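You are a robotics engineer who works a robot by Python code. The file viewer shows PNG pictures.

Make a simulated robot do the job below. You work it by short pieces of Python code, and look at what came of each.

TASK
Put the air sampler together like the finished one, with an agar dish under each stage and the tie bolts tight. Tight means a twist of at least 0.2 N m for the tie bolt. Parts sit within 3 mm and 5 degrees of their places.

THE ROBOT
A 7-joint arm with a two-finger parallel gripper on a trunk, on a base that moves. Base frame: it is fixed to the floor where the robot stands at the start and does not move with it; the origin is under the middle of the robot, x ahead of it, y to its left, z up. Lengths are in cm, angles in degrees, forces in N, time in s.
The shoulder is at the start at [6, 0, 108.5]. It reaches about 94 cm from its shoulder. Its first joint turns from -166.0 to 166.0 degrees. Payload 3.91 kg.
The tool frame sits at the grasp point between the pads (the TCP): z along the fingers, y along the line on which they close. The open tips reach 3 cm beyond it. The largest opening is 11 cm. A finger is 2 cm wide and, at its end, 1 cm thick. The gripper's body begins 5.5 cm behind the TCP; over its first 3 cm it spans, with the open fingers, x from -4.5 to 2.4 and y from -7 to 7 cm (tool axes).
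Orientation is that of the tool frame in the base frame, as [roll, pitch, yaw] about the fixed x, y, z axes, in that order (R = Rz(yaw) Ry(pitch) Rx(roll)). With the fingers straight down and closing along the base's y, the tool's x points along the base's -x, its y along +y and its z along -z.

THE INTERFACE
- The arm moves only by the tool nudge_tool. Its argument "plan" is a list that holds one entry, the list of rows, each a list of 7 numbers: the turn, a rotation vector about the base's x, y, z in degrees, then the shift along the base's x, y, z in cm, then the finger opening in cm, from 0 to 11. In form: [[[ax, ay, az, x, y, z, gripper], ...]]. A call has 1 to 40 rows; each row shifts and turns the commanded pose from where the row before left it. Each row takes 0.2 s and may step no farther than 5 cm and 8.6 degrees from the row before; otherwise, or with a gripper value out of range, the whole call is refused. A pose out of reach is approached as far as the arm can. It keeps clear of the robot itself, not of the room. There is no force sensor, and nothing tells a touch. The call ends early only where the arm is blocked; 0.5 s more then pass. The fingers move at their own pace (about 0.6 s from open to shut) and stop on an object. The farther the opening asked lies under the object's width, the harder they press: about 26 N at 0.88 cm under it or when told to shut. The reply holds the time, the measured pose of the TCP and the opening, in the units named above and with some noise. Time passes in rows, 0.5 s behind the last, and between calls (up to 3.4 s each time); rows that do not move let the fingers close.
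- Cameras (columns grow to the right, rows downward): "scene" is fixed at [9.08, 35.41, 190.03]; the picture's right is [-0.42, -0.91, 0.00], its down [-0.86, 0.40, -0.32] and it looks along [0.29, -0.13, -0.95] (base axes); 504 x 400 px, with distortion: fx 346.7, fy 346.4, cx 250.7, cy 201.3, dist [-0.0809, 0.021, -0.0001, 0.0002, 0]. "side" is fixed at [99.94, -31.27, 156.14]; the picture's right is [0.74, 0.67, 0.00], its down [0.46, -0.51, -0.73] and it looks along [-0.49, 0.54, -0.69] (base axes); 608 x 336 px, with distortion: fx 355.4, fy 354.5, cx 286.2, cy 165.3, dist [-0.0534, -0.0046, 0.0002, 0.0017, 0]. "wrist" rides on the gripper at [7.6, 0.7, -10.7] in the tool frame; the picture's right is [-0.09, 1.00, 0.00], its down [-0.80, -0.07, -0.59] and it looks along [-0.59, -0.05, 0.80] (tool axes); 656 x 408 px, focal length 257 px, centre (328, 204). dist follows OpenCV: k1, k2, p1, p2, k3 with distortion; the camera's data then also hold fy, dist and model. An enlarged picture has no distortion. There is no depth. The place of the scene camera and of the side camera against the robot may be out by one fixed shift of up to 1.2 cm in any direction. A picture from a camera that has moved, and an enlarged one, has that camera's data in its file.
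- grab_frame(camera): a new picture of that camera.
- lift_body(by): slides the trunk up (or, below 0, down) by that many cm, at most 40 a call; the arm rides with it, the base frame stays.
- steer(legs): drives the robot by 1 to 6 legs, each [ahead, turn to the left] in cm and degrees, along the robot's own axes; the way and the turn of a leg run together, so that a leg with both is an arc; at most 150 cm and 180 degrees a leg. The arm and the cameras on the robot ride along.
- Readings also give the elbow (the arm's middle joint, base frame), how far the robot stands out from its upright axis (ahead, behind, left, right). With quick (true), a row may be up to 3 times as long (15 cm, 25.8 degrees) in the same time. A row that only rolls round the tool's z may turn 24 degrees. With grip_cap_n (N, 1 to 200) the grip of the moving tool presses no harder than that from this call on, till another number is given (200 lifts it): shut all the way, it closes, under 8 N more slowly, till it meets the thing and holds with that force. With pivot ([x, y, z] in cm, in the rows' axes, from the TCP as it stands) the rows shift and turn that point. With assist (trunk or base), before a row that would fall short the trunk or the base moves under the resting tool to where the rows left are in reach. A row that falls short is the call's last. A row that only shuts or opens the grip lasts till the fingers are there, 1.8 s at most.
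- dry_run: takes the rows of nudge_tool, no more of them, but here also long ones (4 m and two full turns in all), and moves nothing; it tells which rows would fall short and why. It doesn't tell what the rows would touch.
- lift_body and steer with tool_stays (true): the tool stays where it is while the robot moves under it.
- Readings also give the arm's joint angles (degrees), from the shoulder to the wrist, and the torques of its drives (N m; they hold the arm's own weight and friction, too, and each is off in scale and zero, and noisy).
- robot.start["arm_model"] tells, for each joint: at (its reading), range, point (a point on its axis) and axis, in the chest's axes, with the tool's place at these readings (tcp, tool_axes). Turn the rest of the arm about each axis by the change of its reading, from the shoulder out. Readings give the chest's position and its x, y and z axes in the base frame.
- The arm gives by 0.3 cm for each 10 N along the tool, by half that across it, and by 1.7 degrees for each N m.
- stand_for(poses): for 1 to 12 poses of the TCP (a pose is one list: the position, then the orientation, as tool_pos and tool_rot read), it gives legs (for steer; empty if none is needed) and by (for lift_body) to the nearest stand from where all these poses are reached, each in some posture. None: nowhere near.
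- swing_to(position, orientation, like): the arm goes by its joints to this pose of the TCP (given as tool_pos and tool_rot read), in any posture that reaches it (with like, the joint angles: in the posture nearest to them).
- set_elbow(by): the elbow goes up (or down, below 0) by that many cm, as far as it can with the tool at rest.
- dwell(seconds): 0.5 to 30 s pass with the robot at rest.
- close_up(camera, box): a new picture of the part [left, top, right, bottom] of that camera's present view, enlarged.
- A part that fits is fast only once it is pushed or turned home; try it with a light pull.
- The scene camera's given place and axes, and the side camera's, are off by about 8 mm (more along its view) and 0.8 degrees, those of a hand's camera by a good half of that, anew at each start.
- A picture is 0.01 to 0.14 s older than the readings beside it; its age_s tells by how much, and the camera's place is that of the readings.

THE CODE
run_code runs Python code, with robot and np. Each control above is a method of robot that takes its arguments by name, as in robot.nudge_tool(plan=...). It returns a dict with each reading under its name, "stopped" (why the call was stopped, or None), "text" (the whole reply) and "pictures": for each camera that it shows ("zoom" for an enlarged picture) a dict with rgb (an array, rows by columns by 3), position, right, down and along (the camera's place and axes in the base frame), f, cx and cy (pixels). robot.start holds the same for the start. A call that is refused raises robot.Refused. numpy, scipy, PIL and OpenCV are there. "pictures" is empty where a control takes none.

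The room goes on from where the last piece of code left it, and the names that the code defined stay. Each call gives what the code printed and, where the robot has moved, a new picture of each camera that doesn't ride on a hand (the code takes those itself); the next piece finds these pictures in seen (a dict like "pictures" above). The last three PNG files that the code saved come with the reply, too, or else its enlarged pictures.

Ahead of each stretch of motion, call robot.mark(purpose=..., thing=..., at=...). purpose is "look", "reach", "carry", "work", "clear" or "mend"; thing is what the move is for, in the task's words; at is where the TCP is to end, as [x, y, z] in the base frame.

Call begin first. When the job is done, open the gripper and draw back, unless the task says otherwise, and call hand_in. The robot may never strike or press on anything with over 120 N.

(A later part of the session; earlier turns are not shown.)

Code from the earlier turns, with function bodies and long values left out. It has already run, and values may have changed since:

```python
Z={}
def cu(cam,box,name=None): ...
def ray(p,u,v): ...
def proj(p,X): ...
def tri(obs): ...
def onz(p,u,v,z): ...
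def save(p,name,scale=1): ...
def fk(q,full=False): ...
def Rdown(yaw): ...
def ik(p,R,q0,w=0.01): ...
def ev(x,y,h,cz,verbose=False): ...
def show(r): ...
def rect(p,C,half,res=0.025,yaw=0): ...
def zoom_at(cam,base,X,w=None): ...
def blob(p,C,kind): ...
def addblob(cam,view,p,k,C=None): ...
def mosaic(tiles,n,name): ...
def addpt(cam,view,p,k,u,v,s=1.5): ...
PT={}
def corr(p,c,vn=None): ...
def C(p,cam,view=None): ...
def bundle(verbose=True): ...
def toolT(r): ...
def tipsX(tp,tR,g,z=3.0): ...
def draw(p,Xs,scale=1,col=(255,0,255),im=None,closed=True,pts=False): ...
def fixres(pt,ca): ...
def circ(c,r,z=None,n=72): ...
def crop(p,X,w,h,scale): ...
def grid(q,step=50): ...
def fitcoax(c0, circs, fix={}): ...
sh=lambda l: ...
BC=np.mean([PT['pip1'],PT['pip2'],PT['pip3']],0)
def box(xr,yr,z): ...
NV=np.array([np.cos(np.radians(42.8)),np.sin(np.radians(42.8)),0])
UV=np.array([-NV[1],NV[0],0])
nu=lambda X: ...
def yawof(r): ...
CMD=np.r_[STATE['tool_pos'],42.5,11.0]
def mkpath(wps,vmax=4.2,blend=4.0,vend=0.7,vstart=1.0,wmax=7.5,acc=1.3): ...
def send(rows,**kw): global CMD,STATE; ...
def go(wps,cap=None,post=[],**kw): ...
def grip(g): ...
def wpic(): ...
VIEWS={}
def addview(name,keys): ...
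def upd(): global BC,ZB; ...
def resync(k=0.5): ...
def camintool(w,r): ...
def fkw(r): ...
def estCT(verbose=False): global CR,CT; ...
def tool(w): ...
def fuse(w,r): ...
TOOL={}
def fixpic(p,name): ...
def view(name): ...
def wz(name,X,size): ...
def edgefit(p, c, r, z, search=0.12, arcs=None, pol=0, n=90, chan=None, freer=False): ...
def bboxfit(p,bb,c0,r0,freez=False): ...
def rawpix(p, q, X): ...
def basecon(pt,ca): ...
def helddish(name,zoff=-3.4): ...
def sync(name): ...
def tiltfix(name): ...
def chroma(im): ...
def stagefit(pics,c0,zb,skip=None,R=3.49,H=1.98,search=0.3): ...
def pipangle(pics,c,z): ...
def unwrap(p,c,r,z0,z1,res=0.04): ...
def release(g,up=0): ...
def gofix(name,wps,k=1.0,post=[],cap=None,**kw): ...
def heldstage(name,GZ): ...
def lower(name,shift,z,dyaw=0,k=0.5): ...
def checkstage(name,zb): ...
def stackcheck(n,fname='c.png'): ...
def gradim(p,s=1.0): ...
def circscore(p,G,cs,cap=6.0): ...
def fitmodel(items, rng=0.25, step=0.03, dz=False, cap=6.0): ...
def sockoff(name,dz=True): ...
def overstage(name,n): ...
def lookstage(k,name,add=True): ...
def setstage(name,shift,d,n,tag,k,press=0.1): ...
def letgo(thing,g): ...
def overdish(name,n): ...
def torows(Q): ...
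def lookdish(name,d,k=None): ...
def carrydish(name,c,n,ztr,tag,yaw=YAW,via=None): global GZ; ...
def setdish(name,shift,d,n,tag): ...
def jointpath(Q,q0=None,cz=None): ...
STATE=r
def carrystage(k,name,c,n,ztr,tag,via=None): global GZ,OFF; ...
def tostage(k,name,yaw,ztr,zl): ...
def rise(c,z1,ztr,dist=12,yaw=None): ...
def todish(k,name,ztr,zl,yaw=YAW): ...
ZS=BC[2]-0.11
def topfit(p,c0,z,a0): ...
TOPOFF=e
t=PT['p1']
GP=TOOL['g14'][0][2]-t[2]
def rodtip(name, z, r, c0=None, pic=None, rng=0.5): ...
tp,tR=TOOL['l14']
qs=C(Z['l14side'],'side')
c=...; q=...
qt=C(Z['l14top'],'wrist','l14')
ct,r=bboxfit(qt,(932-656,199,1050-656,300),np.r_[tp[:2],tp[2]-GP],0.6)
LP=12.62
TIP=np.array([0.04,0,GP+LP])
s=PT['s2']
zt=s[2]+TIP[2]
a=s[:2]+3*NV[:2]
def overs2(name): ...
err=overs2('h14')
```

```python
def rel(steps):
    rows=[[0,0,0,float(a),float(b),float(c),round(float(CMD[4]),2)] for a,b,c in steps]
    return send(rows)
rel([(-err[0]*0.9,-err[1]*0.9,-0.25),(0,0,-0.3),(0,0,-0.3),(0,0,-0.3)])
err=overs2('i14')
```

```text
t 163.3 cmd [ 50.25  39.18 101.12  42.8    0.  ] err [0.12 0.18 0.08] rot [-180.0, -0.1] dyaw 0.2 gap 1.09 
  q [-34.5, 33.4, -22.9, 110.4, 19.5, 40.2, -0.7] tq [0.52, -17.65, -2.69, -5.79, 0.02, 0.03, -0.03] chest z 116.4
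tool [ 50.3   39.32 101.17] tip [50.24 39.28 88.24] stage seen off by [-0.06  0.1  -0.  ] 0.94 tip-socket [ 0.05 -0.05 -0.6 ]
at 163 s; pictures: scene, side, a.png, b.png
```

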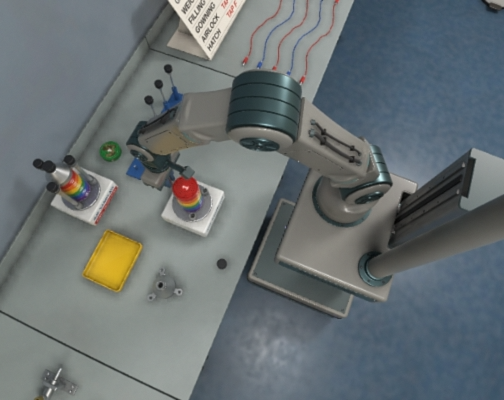

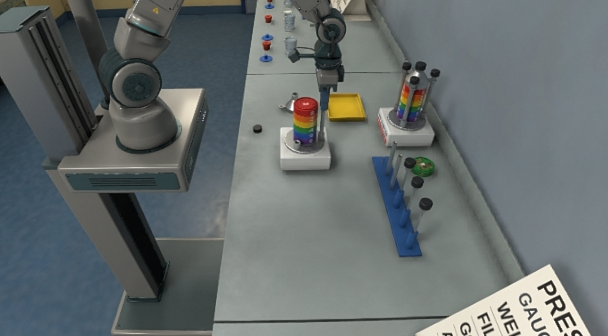

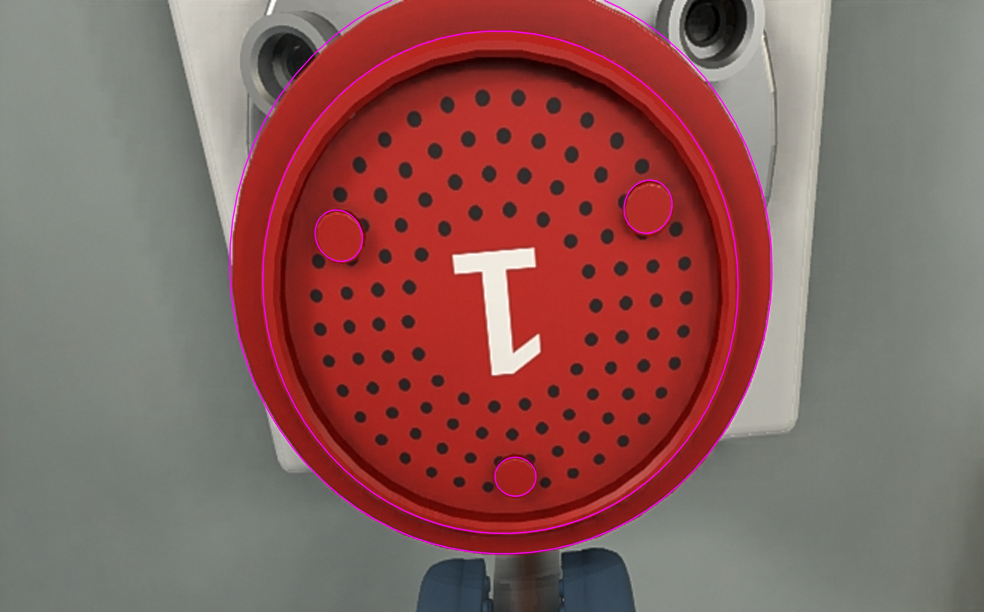

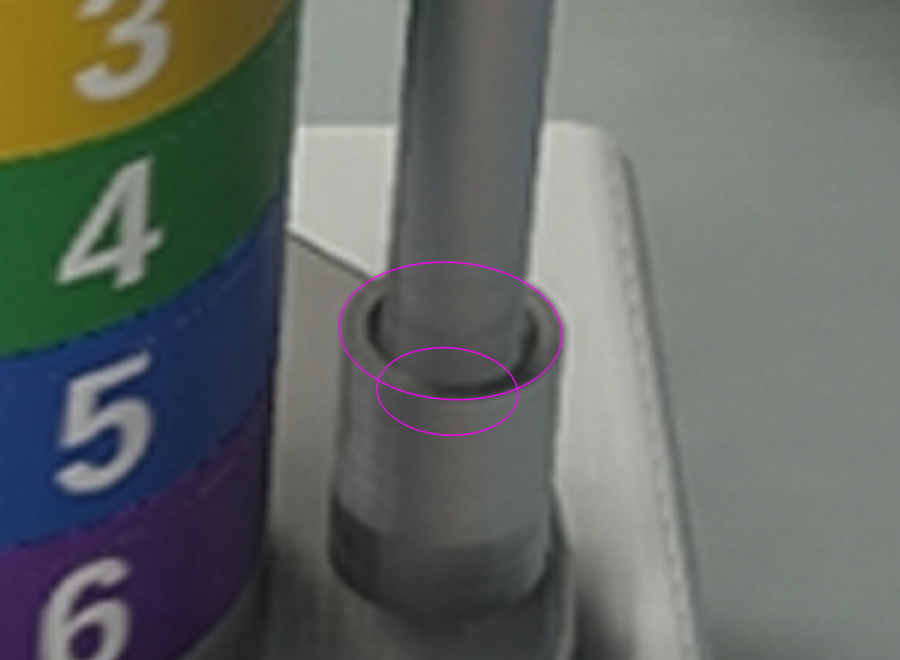

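```python
robot.mark(purpose='work',thing='spacer tube',at=[CMD[0],CMD[1],CMD[2]-1.2])
rel([(-0.03,0.03,-0.4),(0,0,-0.35),(0,0,-0.25),(0,0,-0.2)])
err=overs2('j14')
def posttop(name,c0,r=0.6):
    q=C(wz(name,c0,3),'wrist',name)
    e,sc=fitmodel([(q,[(c0,0.47,None),(c0,r,[(CMD[3]-50,CMD[3]+50),(CMD[3]+130,CMD[3]+230)])])],rng=0.3,step=0.03,cap=4)
    return c0+np.r_[e,0],sc,q
for n in('l14','h14','j14'):
    tp,tR=TOOL[n];c0=tp+tR@[0,0,GP];q=C(VIEWS[n][0],'wrist',n)
    e,sc=fitmodel([(crop(q,c0,60,60,6),[(c0,0.47,None)])],rng=0.3,step=0.03,cap=2);print(n,tR.T@np.r_[e,0],sc)
```

```text
t 164.2 cmd [50.22 39.21 99.92 42.8   0.  ] err [0.06 0.05 0.3 ] rot [-180.0, 0.0] dyaw 0.2 gap 1.09 
  q [-34.1, 34.3, -22.3, 110.6, 20.0, 39.0, -1.0] tq [0.32, -14.32, -2.43, -4.49, -0.09, -0.14, 0.09] chest z 116.41
tool [ 50.23  39.28 100.29] tip [50.18 39.25 87.37] stage seen off by [-0.01  0.07 -0.05] 0.94 tip-socket [-0.05 -0.05 -1.42]
l14 [ 0.08  0.18 -0.  ] 0.8748617183448553
h14 [-0.05  0.07 -0.  ] 0.8751127034731346
j14 [-0.06 -0.04 -0.  ] 0.8760910772734923
at 164 s; pictures: scene, side, a.png, b.png
```

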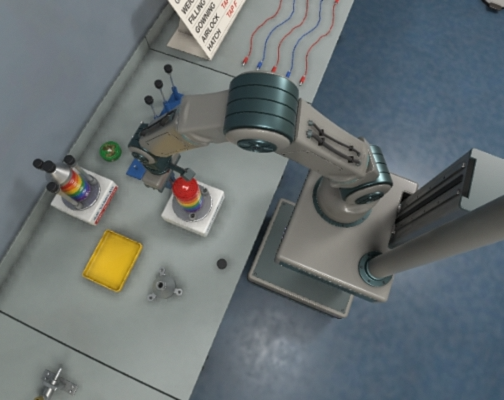

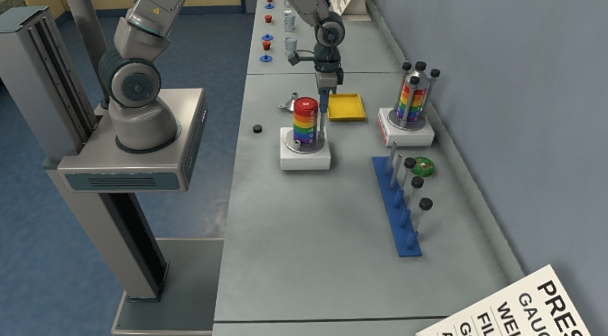

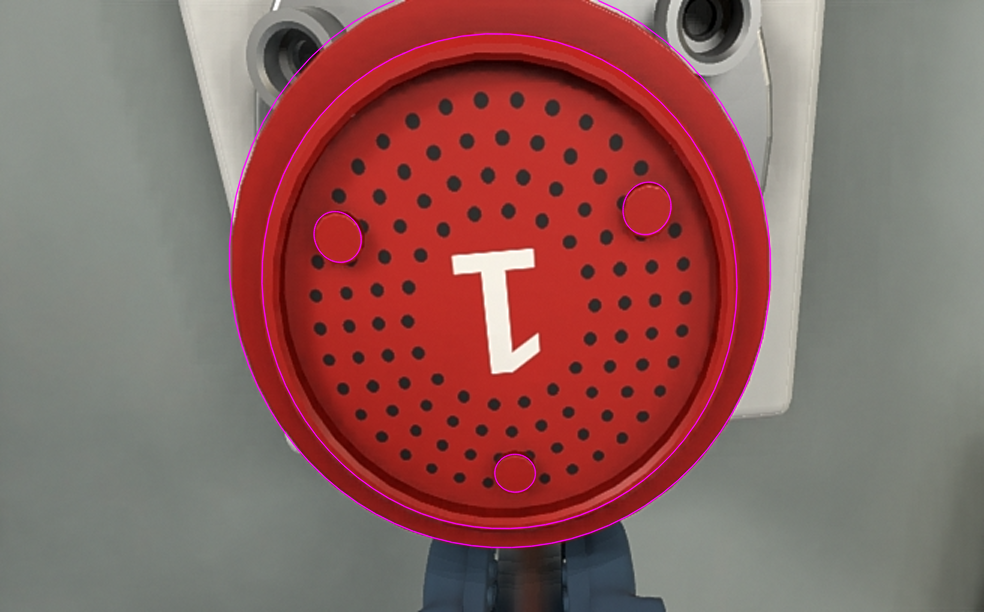

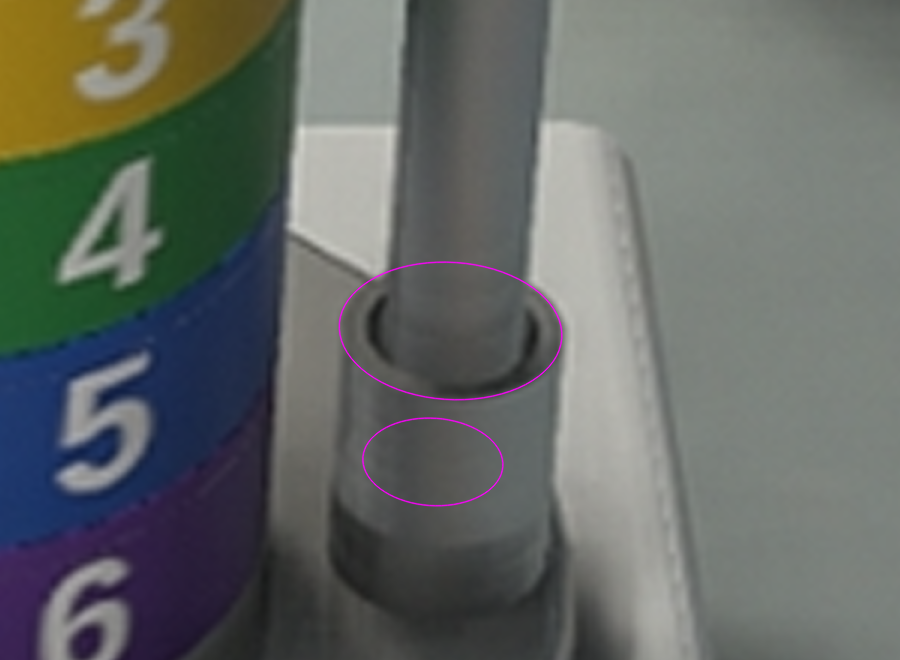

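```python
q=crop(C(Z['h1','s3'],'wrist','h1'),PT['s3'],220,220,4)
s=PT['s3']
im=np.clip(np.asarray(q['rgb']).astype(float)*1.8,0,255).astype(np.uint8)
im=draw(q,[circ(s,0.945)],im=im)
for dz,col in((1.2,(255,0,0)),(1.5,(0,255,0)),(1.8,(0,128,255))): im=draw(q,[circ(s,0.64,s[2]-dz)],im=im,col=col)
save(im,'a.png')
print(sockoff('h1')) if False else None
```

```text
at 164 s; pictures: a.png
```

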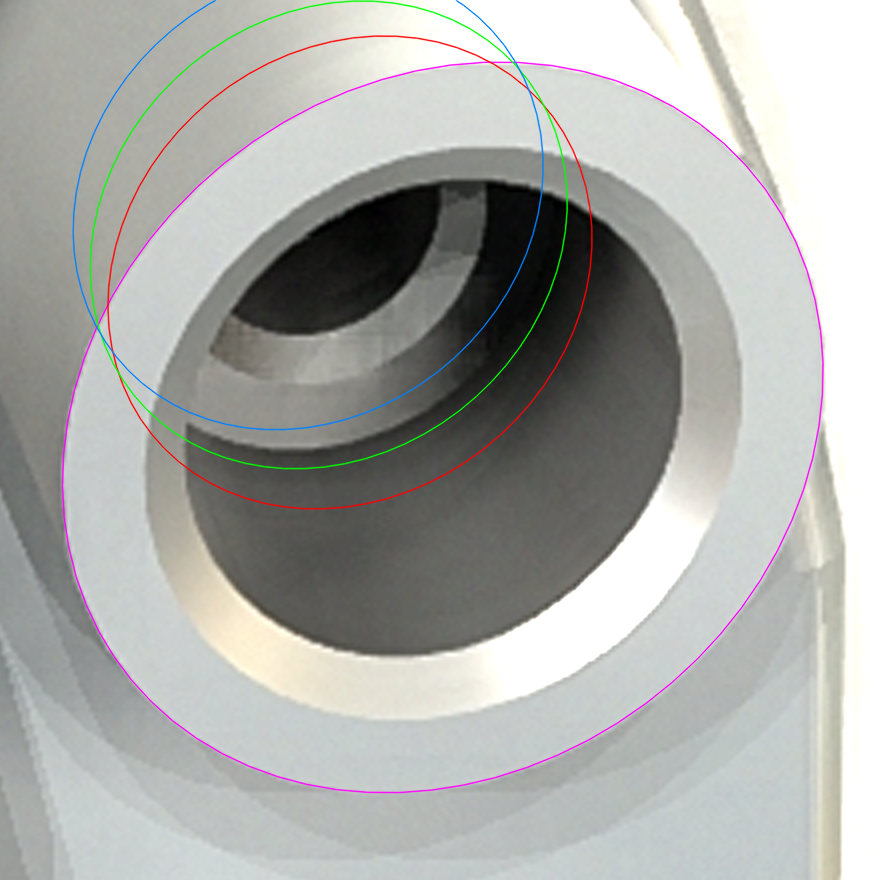

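```python
q=C(Z['fintop'],'side');FC=np.mean([PT['fb1'],PT['fb2'],PT['fb3']],0)
f1=np.r_[PT['fb1'][:2],0]
qa=crop(q,np.r_[f1[:2],101.3],130,130,6)
im=draw(qa,[circ(f1,0.95,100.0),circ(f1,0.95,100.6),circ(f1,1.3,PT['fb1'][2]),circ(f1,1.3,101.9),circ(FC,3.5,99.26)])
f2=np.r_[PT['fb2'][:2],0]
qb=crop(q,np.r_[f2[:2],101.3],130,130,6)
im2=draw(qb,[circ(f2,0.95,100.0),circ(f2,0.95,100.6),circ(f2,1.3,PT['fb1'][2]),circ(f2,1.3,101.9),circ(FC,3.5,99.26)])
save(np.hstack([im,im2]),'a.png')
qs=C(Z['l14side'],'side');t=PT['p1']
qq=crop(qs,np.r_[t[:2],81],120,90,8)
save(draw(qq,[circ(t,0.27,80.44),circ(t,0.27,80.64),circ(PT['p2'],0.6,80.44),circ(PT['p2'],0.6,80.64)]),'b.png')
```

```text
at 164 s; pictures: a.png, b.png
```

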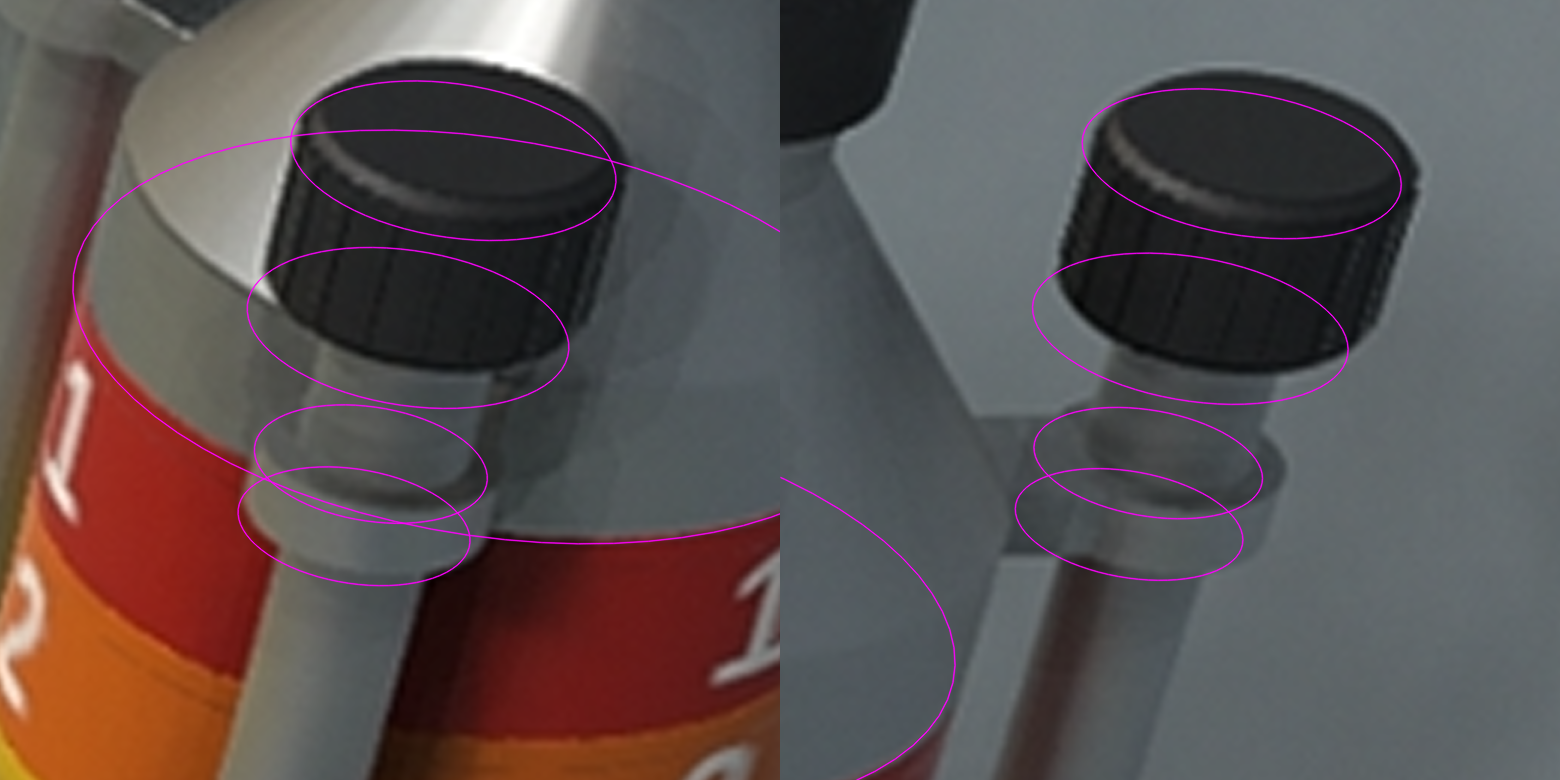

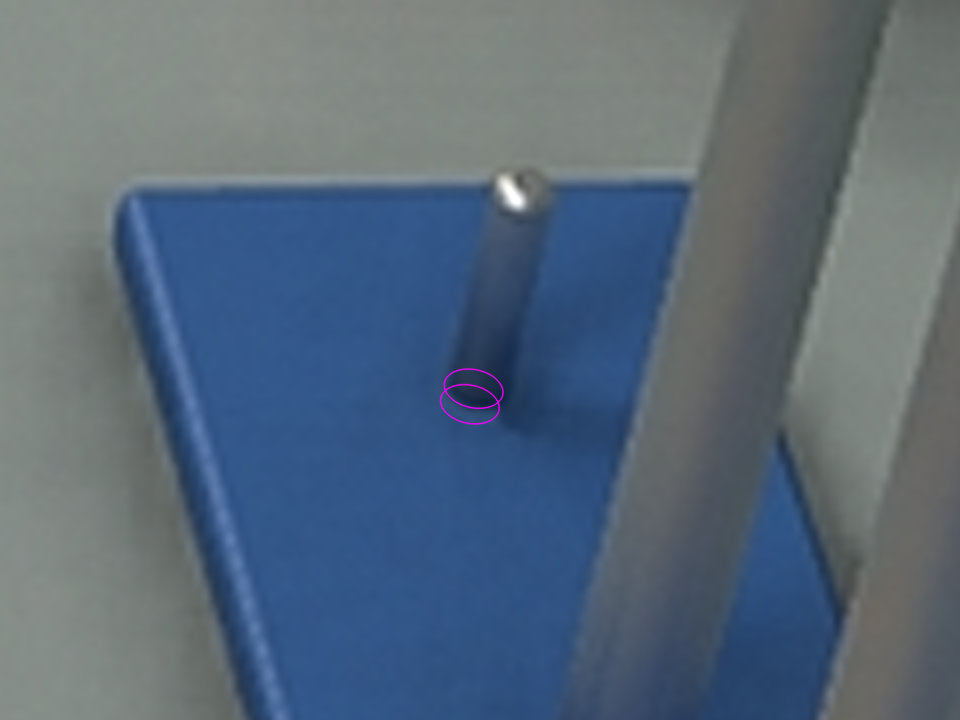

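```python
letgo('spacer tube',2.4)
view('r14');print(TOOL['r14'][0])
c,sc,q=posttop('r14',np.r_[PT['s2'][:2],100.0]);print('post top',c,c[:2]-PT['s2'][:2],sc)
def topost(k,name,ztr,yaw,via=None):
    t=PT[k];robot.mark(purpose='reach',thing='spacer tube',at=[t[0],t[1],t[2]+0.25])
    x,y=CMD[:2]
    go([[x,y,ztr]]+(via or [])+[[t[0],t[1],ztr-2,yaw,3.0],[t[0],t[1],t[2]+3.6,yaw,3.0]],blend=3.5)
    view(name);p=wz(name,t,3);q=C(p,'wrist')
    e,sc=fitmodel([(q,[(t,0.6,None),(t,0.47,None)])],rng=0.35,step=0.03,cap=4);c=t+np.r_[e,0];print(k,c,sc,'tool',TOOL[name][0])
    save(draw(q,[circ(c,0.6)],1.5),'b.png')
    return c
sync('r14')
c=topost('p2','w15',105.5,62)
save(cu('side',[270,85,371,150]),'a.png',2)
```

```text
t 164.9 cmd [50.22 39.21 99.92 42.8   2.4 ] err [-0.15 -0.08 -0.03] rot [180.0, -0.1] dyaw 0.1 gap 2.39 
  q [-34.0, 34.7, -22.1, 110.7, 20.2, 38.5, -1.1] tq [0.27, -18.63, -2.92, -5.62, -0.1, 0.0, 0.0] chest z 116.38
[50.19 39.21 99.9 ]
post top [ 50.19  39.24 100.  ] [-0.05  0.01] 0.9037965330778425
t 167.9 cmd [71.3  44.46 96.9  62.    3.  ] err [0.05 0.18 0.22] rot [179.7, -0.4] dyaw -0.2 gap 2.92 
  q [-11.8, 58.0, -17.2, 67.2, 17.3, 57.7, -26.5] tq [0.47, -26.01, -2.9, -6.99, -0.06, 0.05, 0.02] chest z 116.4
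p2 [71.31 44.55 93.3 ] 0.8320835371390533 tool [71.4  44.54 97.04]
at 168 s; pictures: scene, side, b.png, a.png
```

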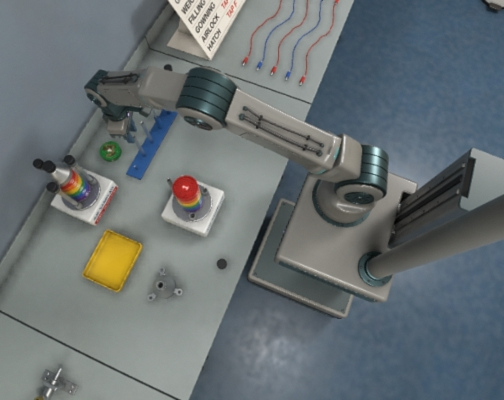

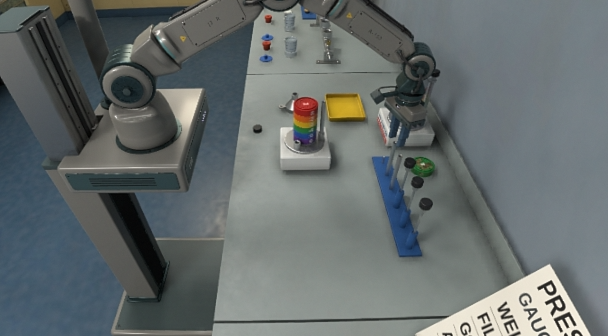

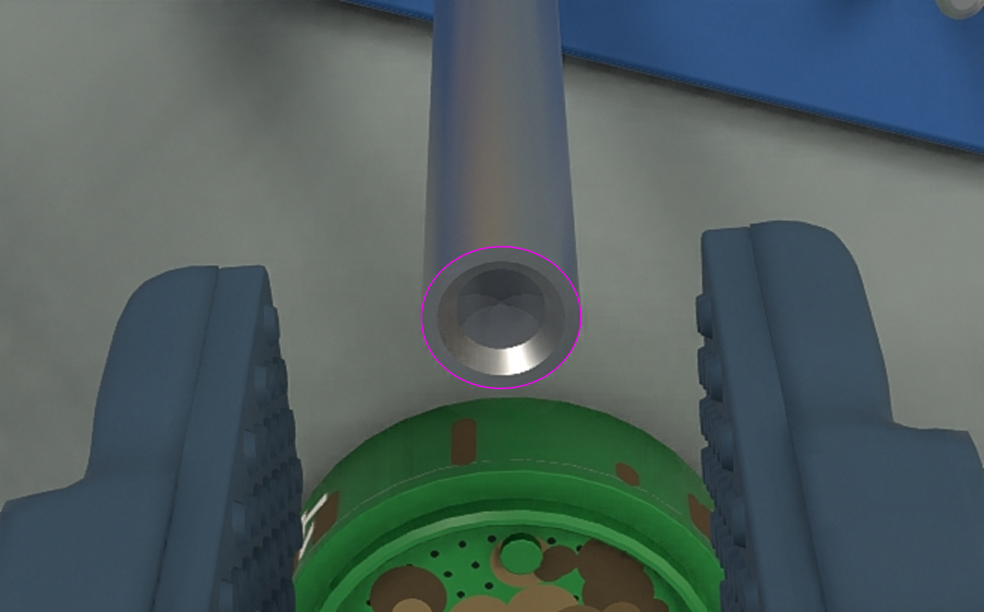

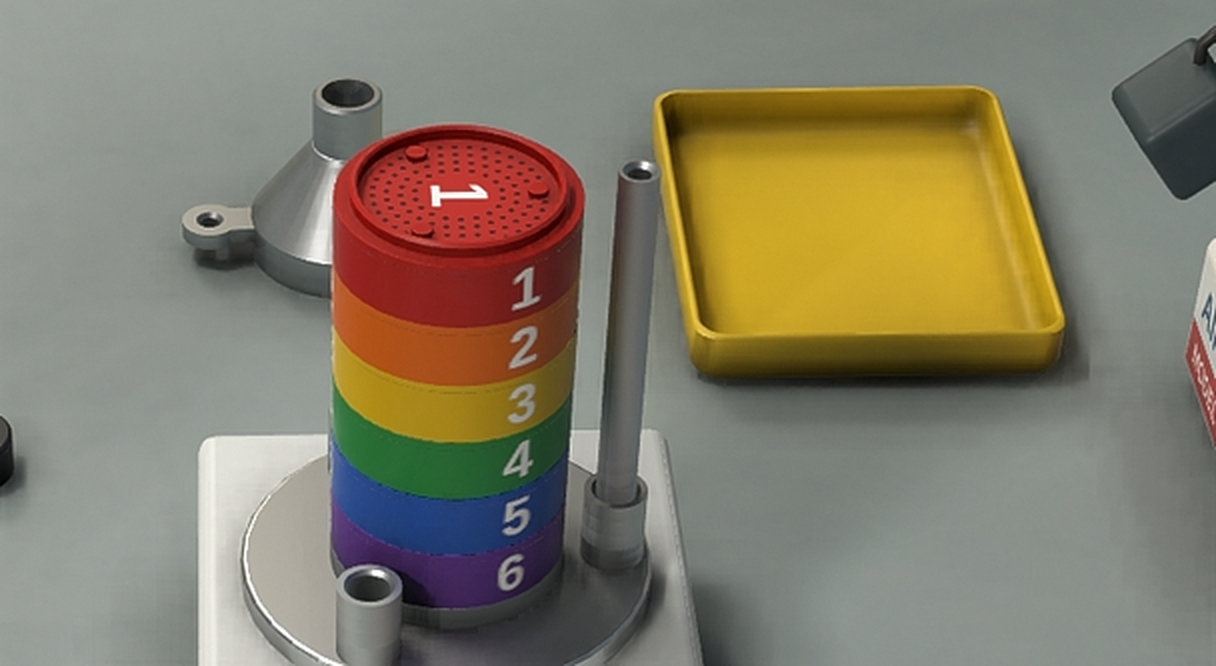

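```python
def grippost(name,c,tag):
    global GP
    gofix(name,[[c[0],c[1],c[2]+0.25,None,2.2]],k=0.35,post=[grip(0),grip(0)])
    assert 0.9<STATE['finger_gap']<1.3
    view('g'+tag);GP=TOOL['g'+tag][0][2]-c[2];print('tcp over top',GP);GP=0.5*(GP+0.27)
def oversock(name,k,inside=False):
    view(name);tp,tR=TOOL[name];s=PT[k]
    q=C(wz(name,s,4),'wrist',name);a0=CMD[3]+180
    e,sc=fitmodel([(q,[(s,0.945,[(a0-135,a0+135)]),(s,0.73,[(a0-110,a0+110)])])],rng=0.4,step=0.035,cap=4)
    so=s+np.r_[e,0]
    z=tp[2]-GP-LP
    if inside:
        save(q,'a.png',1.5);print('tool',tp,'depth',s[2]-z);return
    c,sc2,_=rodtip(name,z,0.6,pic=q,rng=0.4)
    print('tool',tp,'socket',e,round(sc,2),'tip',c,round(sc2,2),'in hand',tR.T@(c-tp),'tip-socket',c-so)
    save(draw(q,[circ(so,0.945),circ(c,0.6)],2),'a.png')
    return c-so
grippost('w15',c,'15')
s=PT['s1'];o=(s-BC)[:2]/5.0;a=s[:2]+4*o
robot.mark(purpose='carry',thing='spacer tube',at=[s[0],s[1],100.27])
x,y=CMD[:2]
gofix('g15',[[x,y,102.5],[a[0],a[1],103.6,102.7],[s[0],s[1],103.2],[s[0],s[1],s[2]+GP+LP+0.5]],k=0.5,blend=2.5,vmax=3.2,vend=0.5,vstart=0.5)
assert 0.9<STATE['finger_gap']<1.3
err=oversock('h15','s1')
qs=C(cu('side',[255,115,356,171]),'side');save(draw(crop(qs,PT['s1'],150,110,6),[circ(PT['s1'],0.945),circ(PT['s1']+err,0.6)]),'b.png')
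```

```text
tilt fix [ 0.09 -0.14  0.  ]
t 169.6 cmd [71.31 44.55 93.55 62.    0.  ] err [ 0.   -0.06 -0.05] rot [-179.8, 0.0] dyaw 0.0 gap 1.06 
  q [-11.6, 60.8, -16.5, 67.7, 17.6, 53.8, -26.6] tq [0.61, -25.18, -2.75, -6.09, -0.12, 0.0, -0.01] chest z 116.4
tcp over top 0.25345264783345556
tilt fix [0.03 0.09 0.  ]
t 173.5 cmd [ 47.69  30.96 102.23 102.7    0.  ] err [ 0.04  0.11 -0.16] rot [179.9, 0.1] dyaw 0.2 gap 1.05 
  q [-21.0, 21.9, -8.7, 126.3, 6.5, 32.3, -53.1] tq [0.66, -15.55, -1.17, -5.33, -0.06, 0.03, 0.01] chest z 116.39
tool [ 47.74  31.03 102.11] socket [-0.09  0.06] 0.81 tip [47.7  31.03 89.23] 1.0 in hand [ 0.01  0.   12.88] tip-socket [0.1  0.01 0.38]
at 174 s; pictures: scene, side, a.png, b.png
```

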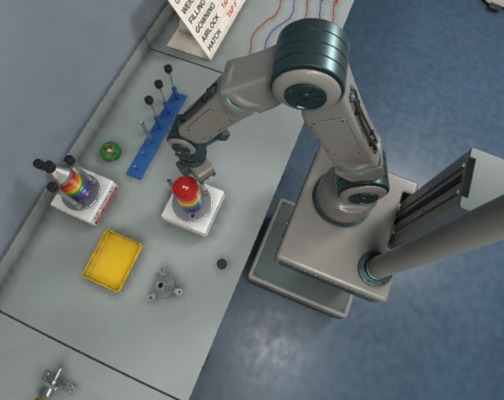

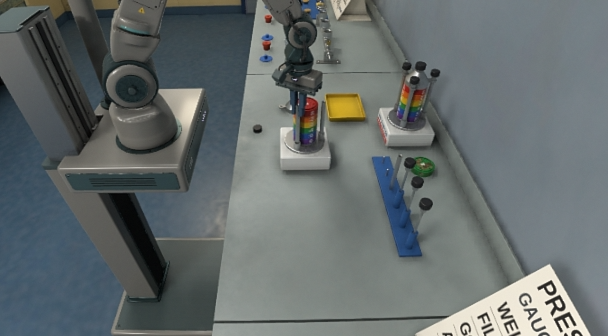

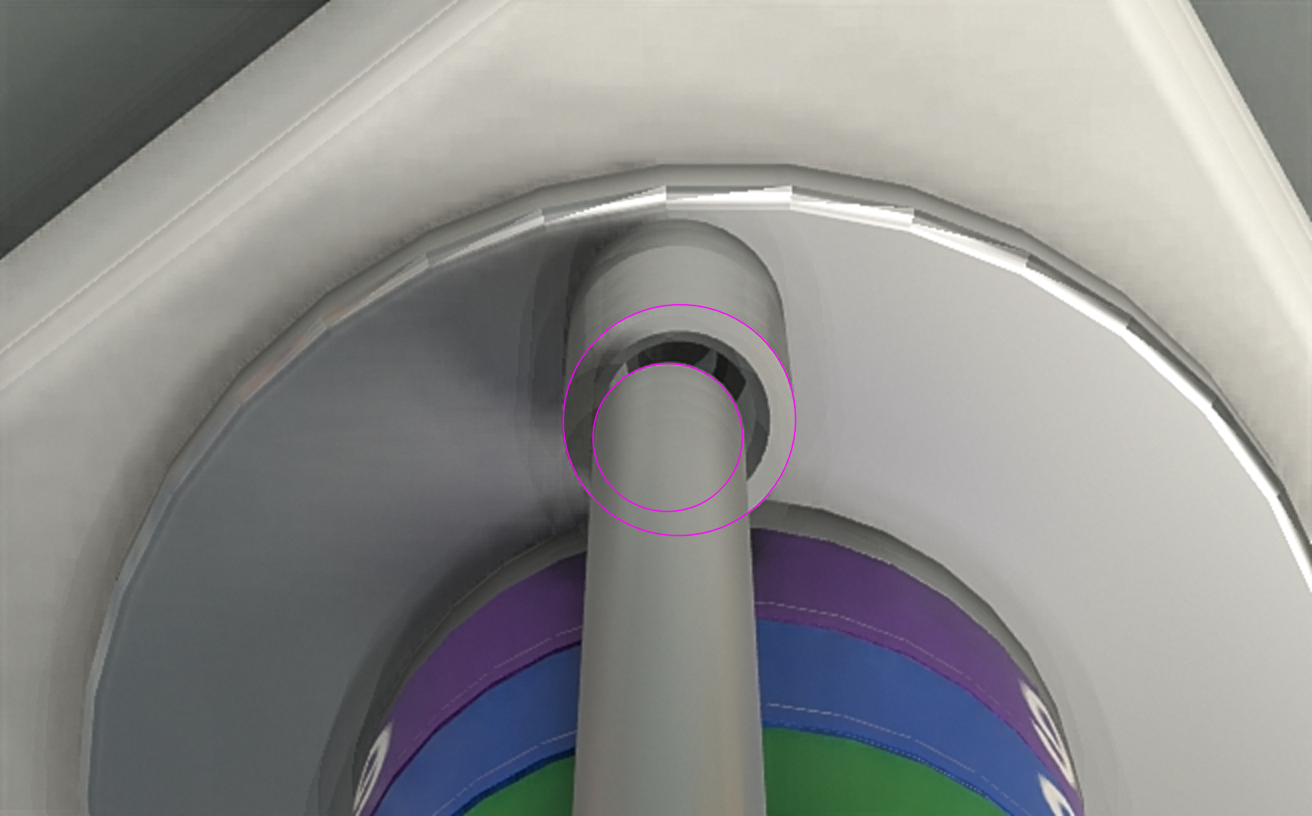

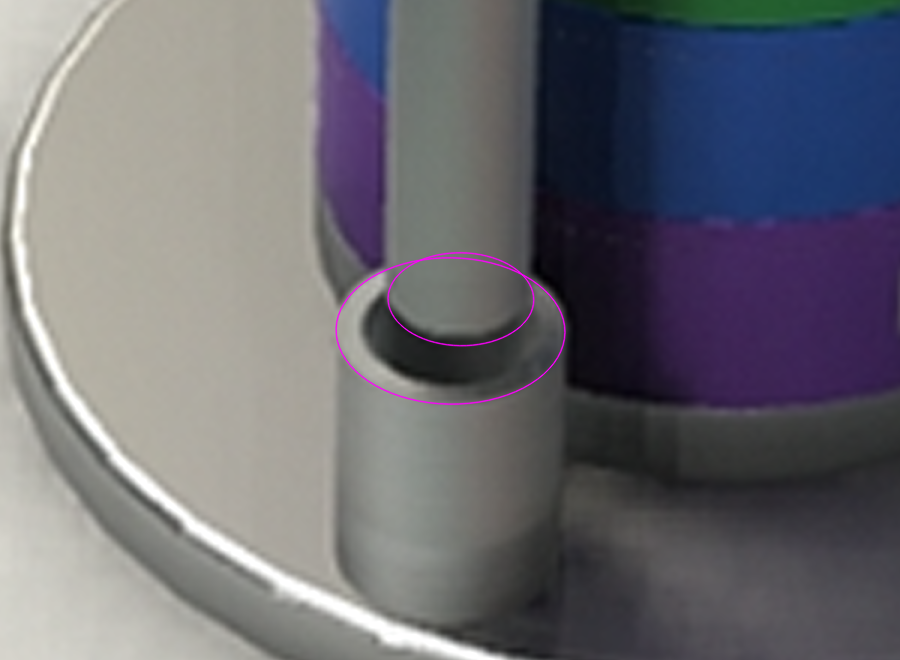

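```python
def insertpost(name,err,k,tag):
    sync(name);z0=CMD[2]
    rel([(-err[0]*0.9,-err[1]*0.9,-0.2),(0,0,-0.3),(0,0,-0.3),(0,0,-0.3)])
    oversock('i'+tag,k,True)
    assert TOOL['i'+tag][0][2]-CMD[2]<0.22
    zf=100.0+GP-0.25;dz=zf-TOOL['i'+tag][0][2]
    robot.mark(purpose='work',thing='spacer tube',at=[CMD[0],CMD[1],zf])
    rel([(0,0,dz*f) for f in(0.34,0.28,0.22,0.16)])
    oversock('j'+tag,k,True)
insertpost('h15',err,'s1','15')
```

```text
t 174.6 cmd [ 47.66  31.02 101.01 102.7    0.  ] err [-0.04  0.01 -0.03] rot [179.9, 0.1] dyaw 0.2 gap 1.05 
  q [-20.7, 23.3, -8.3, 126.8, 6.9, 30.4, -53.3] tq [0.06, -15.02, -1.25, -5.62, -0.2, 0.19, 0.03] chest z 116.39
tool [ 47.63  31.   100.98] depth 0.7461126105354623
t 175.8 cmd [ 47.66  31.02 100.04 102.7    0.  ] err [ 0.   -0.04  0.08] rot [179.9, 0.1] dyaw 0.3 gap 1.06 
  q [-20.6, 24.3, -8.0, 127.1, 7.1, 28.9, -53.5] tq [0.82, -14.53, -1.52, -3.96, -0.16, 0.71, 0.07] chest z 116.39
tool [ 47.6   31.01 100.17] depth 1.5572739487135152
at 176 s; pictures: scene, side, a.png
```

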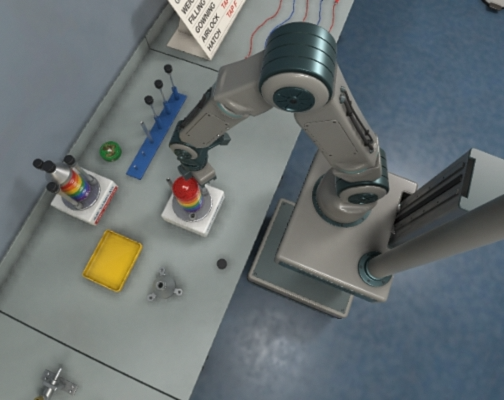

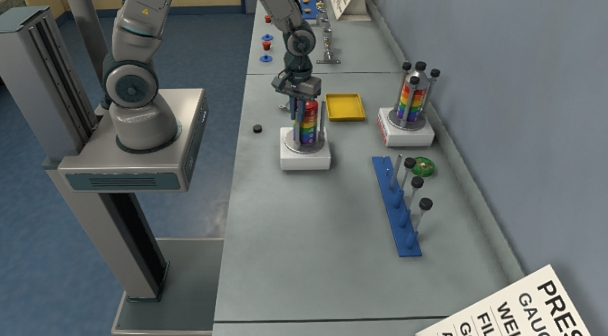

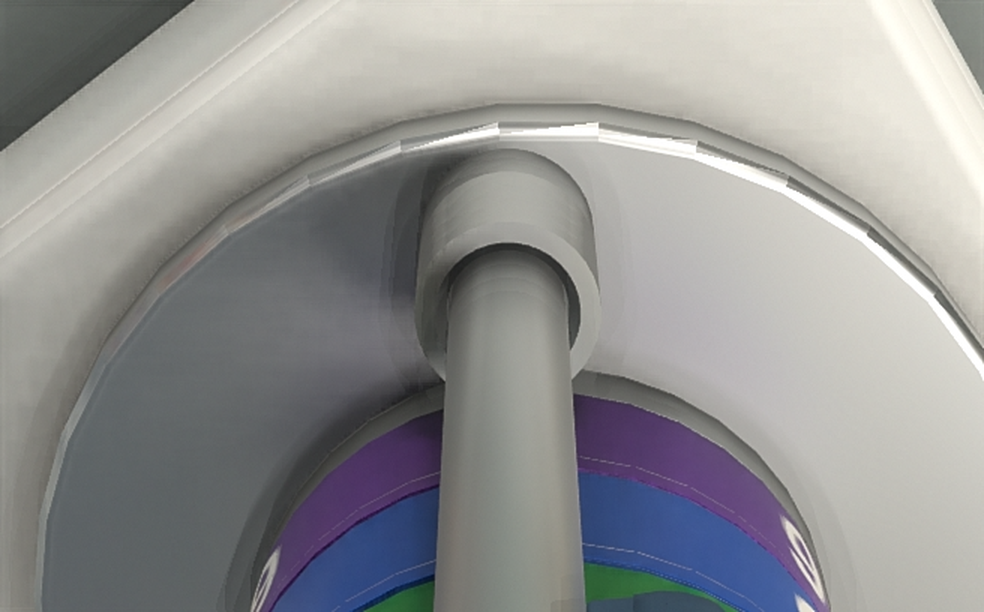

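```python
letgo('spacer tube',2.4)
view('r15');c,sc,q=posttop('r15',np.r_[PT['s1'][:2],100.0]);print('post top',c,c[:2]-PT['s1'][:2],sc)
sync('r15')
c=topost('p3','w16',105.5,38)
save(cu('side',[270,85,371,150]),'a.png',2)
save(VIEWS['w16'][0],'w.png',2)
for k in('b1','b2','b3'):Z['w16',k]=wz('w16',PT[k]-[0,0,0.8],5)
```

```text
t 176.3 cmd [ 47.66  31.02 100.04 102.7    2.4 ] err [-0.14 -0.04  0.01] rot [179.9, 0.1] dyaw 0.3 gap 2.49 
  q [-20.6, 24.3, -8.0, 127.2, 7.0, 28.8, -53.4] tq [0.54, -15.3, -1.11, -5.23, -0.01, 0.15, -0.03] chest z 116.39
post top [ 47.6   30.99 100.  ] [-0.09  0.03] 0.8237675217066659
t 180.3 cmd [75.04 40.44 96.9  38.    3.  ] err [ 0.01  0.11 -0.09] rot [-179.9, -0.3] dyaw 0.0 gap 2.96 
  q [-10.1, 59.1, -23.1, 67.5, 23.3, 58.1, -10.8] tq [0.51, -26.06, -3.57, -7.01, -0.05, -0.03, -0.04] chest z 116.42
p3 [75.04 40.52 93.3 ] 0.9039140804612971 tool [75.08 40.52 96.79]
at 180 s; pictures: scene, side, b.png, a.png, w.png
```

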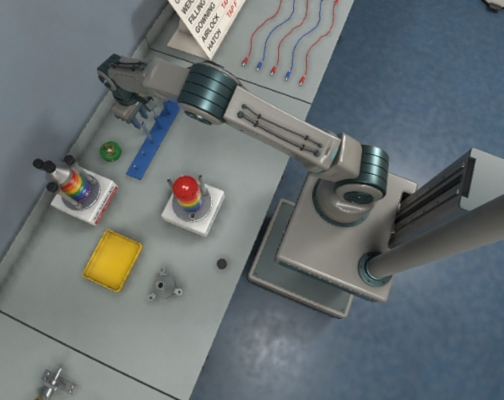

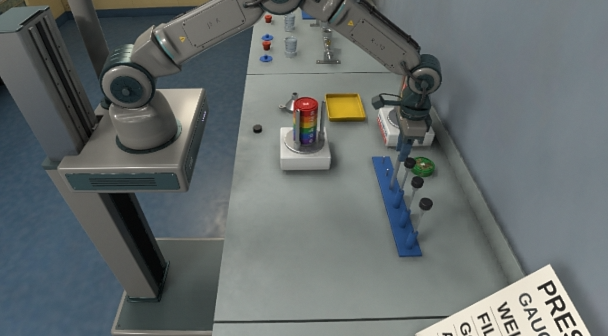

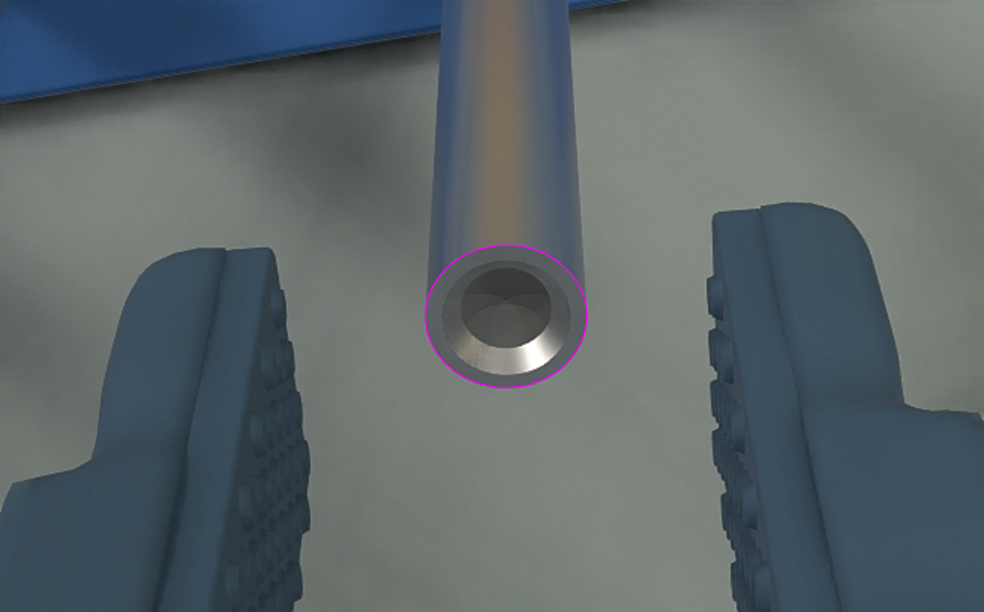

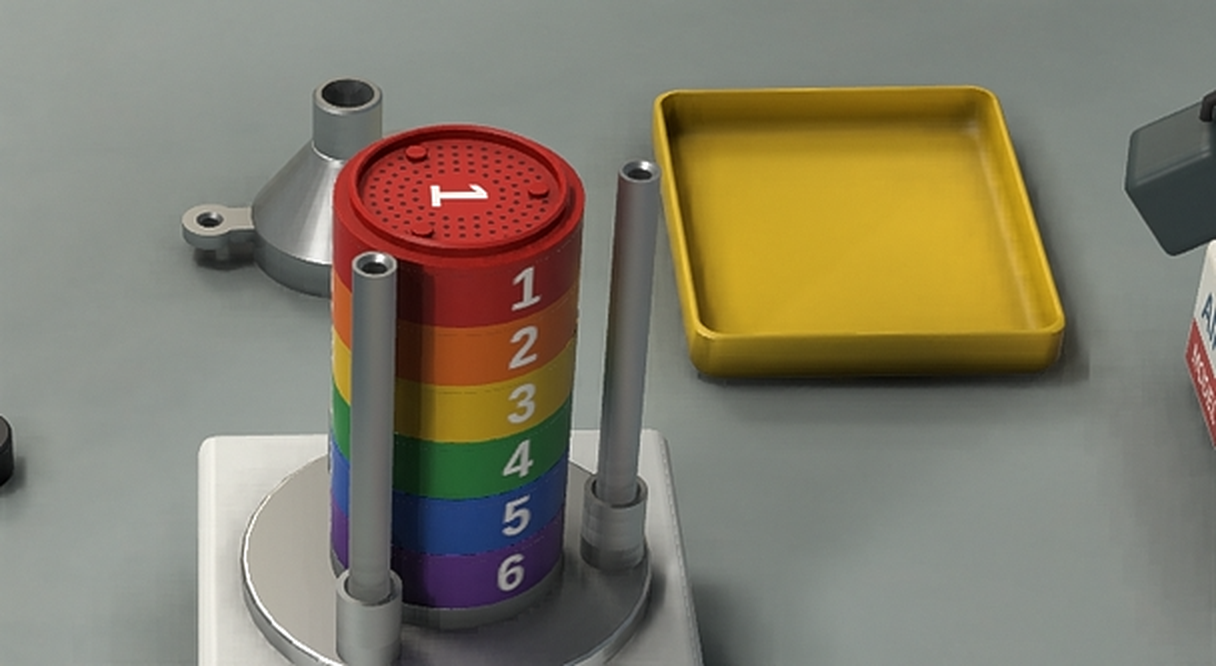

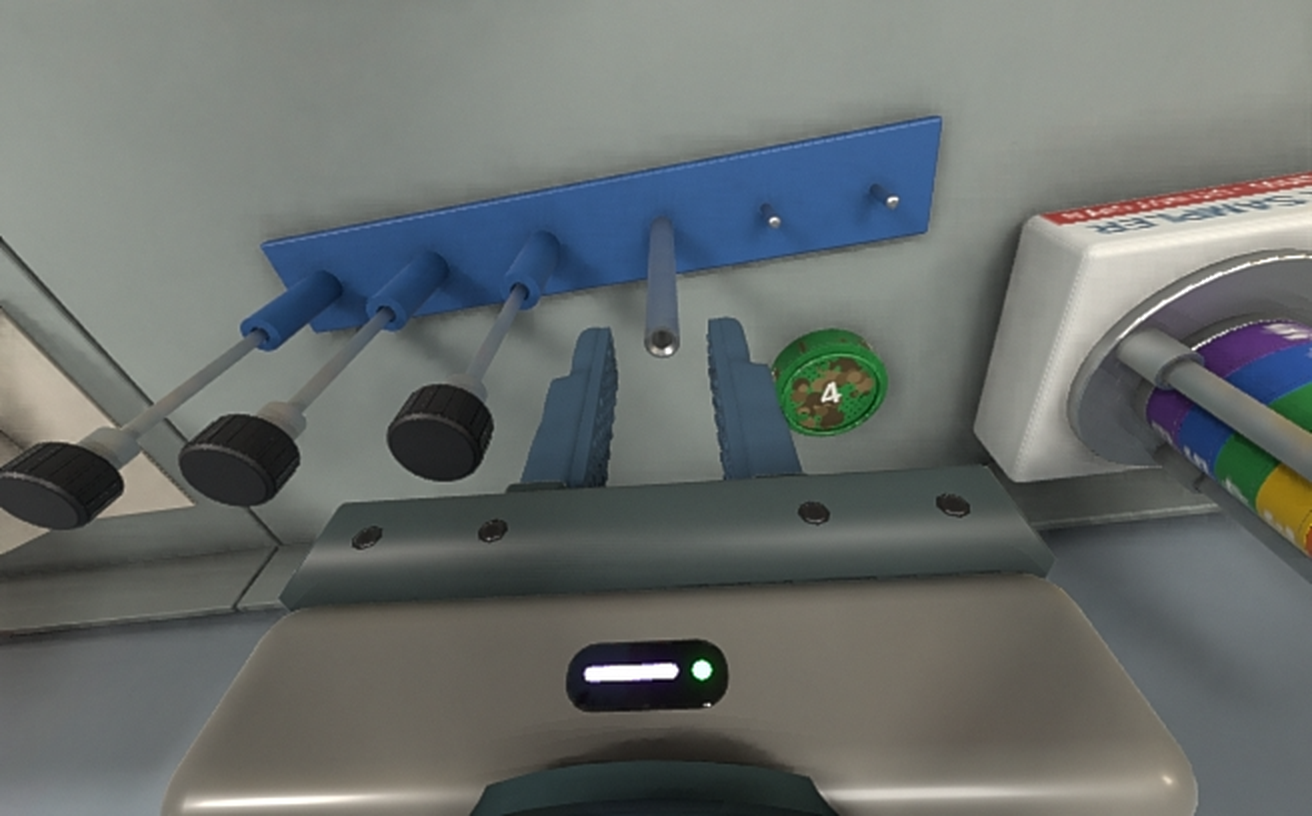

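```python
def xy(n,u): return (n*NV+u*UV)[:2]
grippost('w16',c,'16')
s=PT['s3'];o=(s-BC)[:2]/5.0;a=s[:2]+2.0*o
robot.mark(purpose='carry',thing='spacer tube',at=[s[0],s[1],100.27])
x,y=CMD[:2]
gofix('g16',[[x,y,102.0],[*xy(68.5,1.5),103.8,8],[*xy(57,3.8),103.6,-17],[s[0],s[1],103.2],[s[0],s[1],s[2]+GP+LP+0.5]],k=0.5,blend=4,vmax=3.2,vend=0.5,vstart=0.5)
assert 0.9<STATE['finger_gap']<1.3
err=oversock('h16','s3')
save(VIEWS['h16'][0],'w.png',2)
```

```text
tilt fix [ 0.09 -0.07  0.  ]
t 182.2 cmd [75.04 40.52 93.55 38.    0.  ] err [ 0.08  0.07 -0.06] rot [179.8, 0.0] dyaw 0.1 gap 1.14 
  q [-9.6, 61.6, -22.0, 67.9, 23.9, 54.7, -11.3] tq [0.05, -25.41, -3.69, -6.86, -0.05, 0.13, 0.03] chest z 116.42
tcp over top 0.24052047643137087
tilt fix [-0.06 -0.01 -0.  ]
t 187.1 cmd [ 41.81  37.3  102.22 -17.     0.  ] err [ 0.03  0.07 -0.01] rot [-179.7, 0.2] dyaw 0.2 gap 1.14 
  q [-57.8, 29.9, -39.6, 121.0, 29.8, 39.3, 57.4] tq [-0.23, -15.57, -3.46, -5.16, -0.04, -0.03, 0.01] chest z 116.4
tool [ 41.85  37.28 102.26] socket [-0.04 -0.04] 0.9 tip [41.83 37.2  89.38] 0.85 in hand [ 0.03 -0.03 12.88] tip-socket [ 0.07 -0.06  0.54]
at 187 s; pictures: scene, side, a.png, w.png
```

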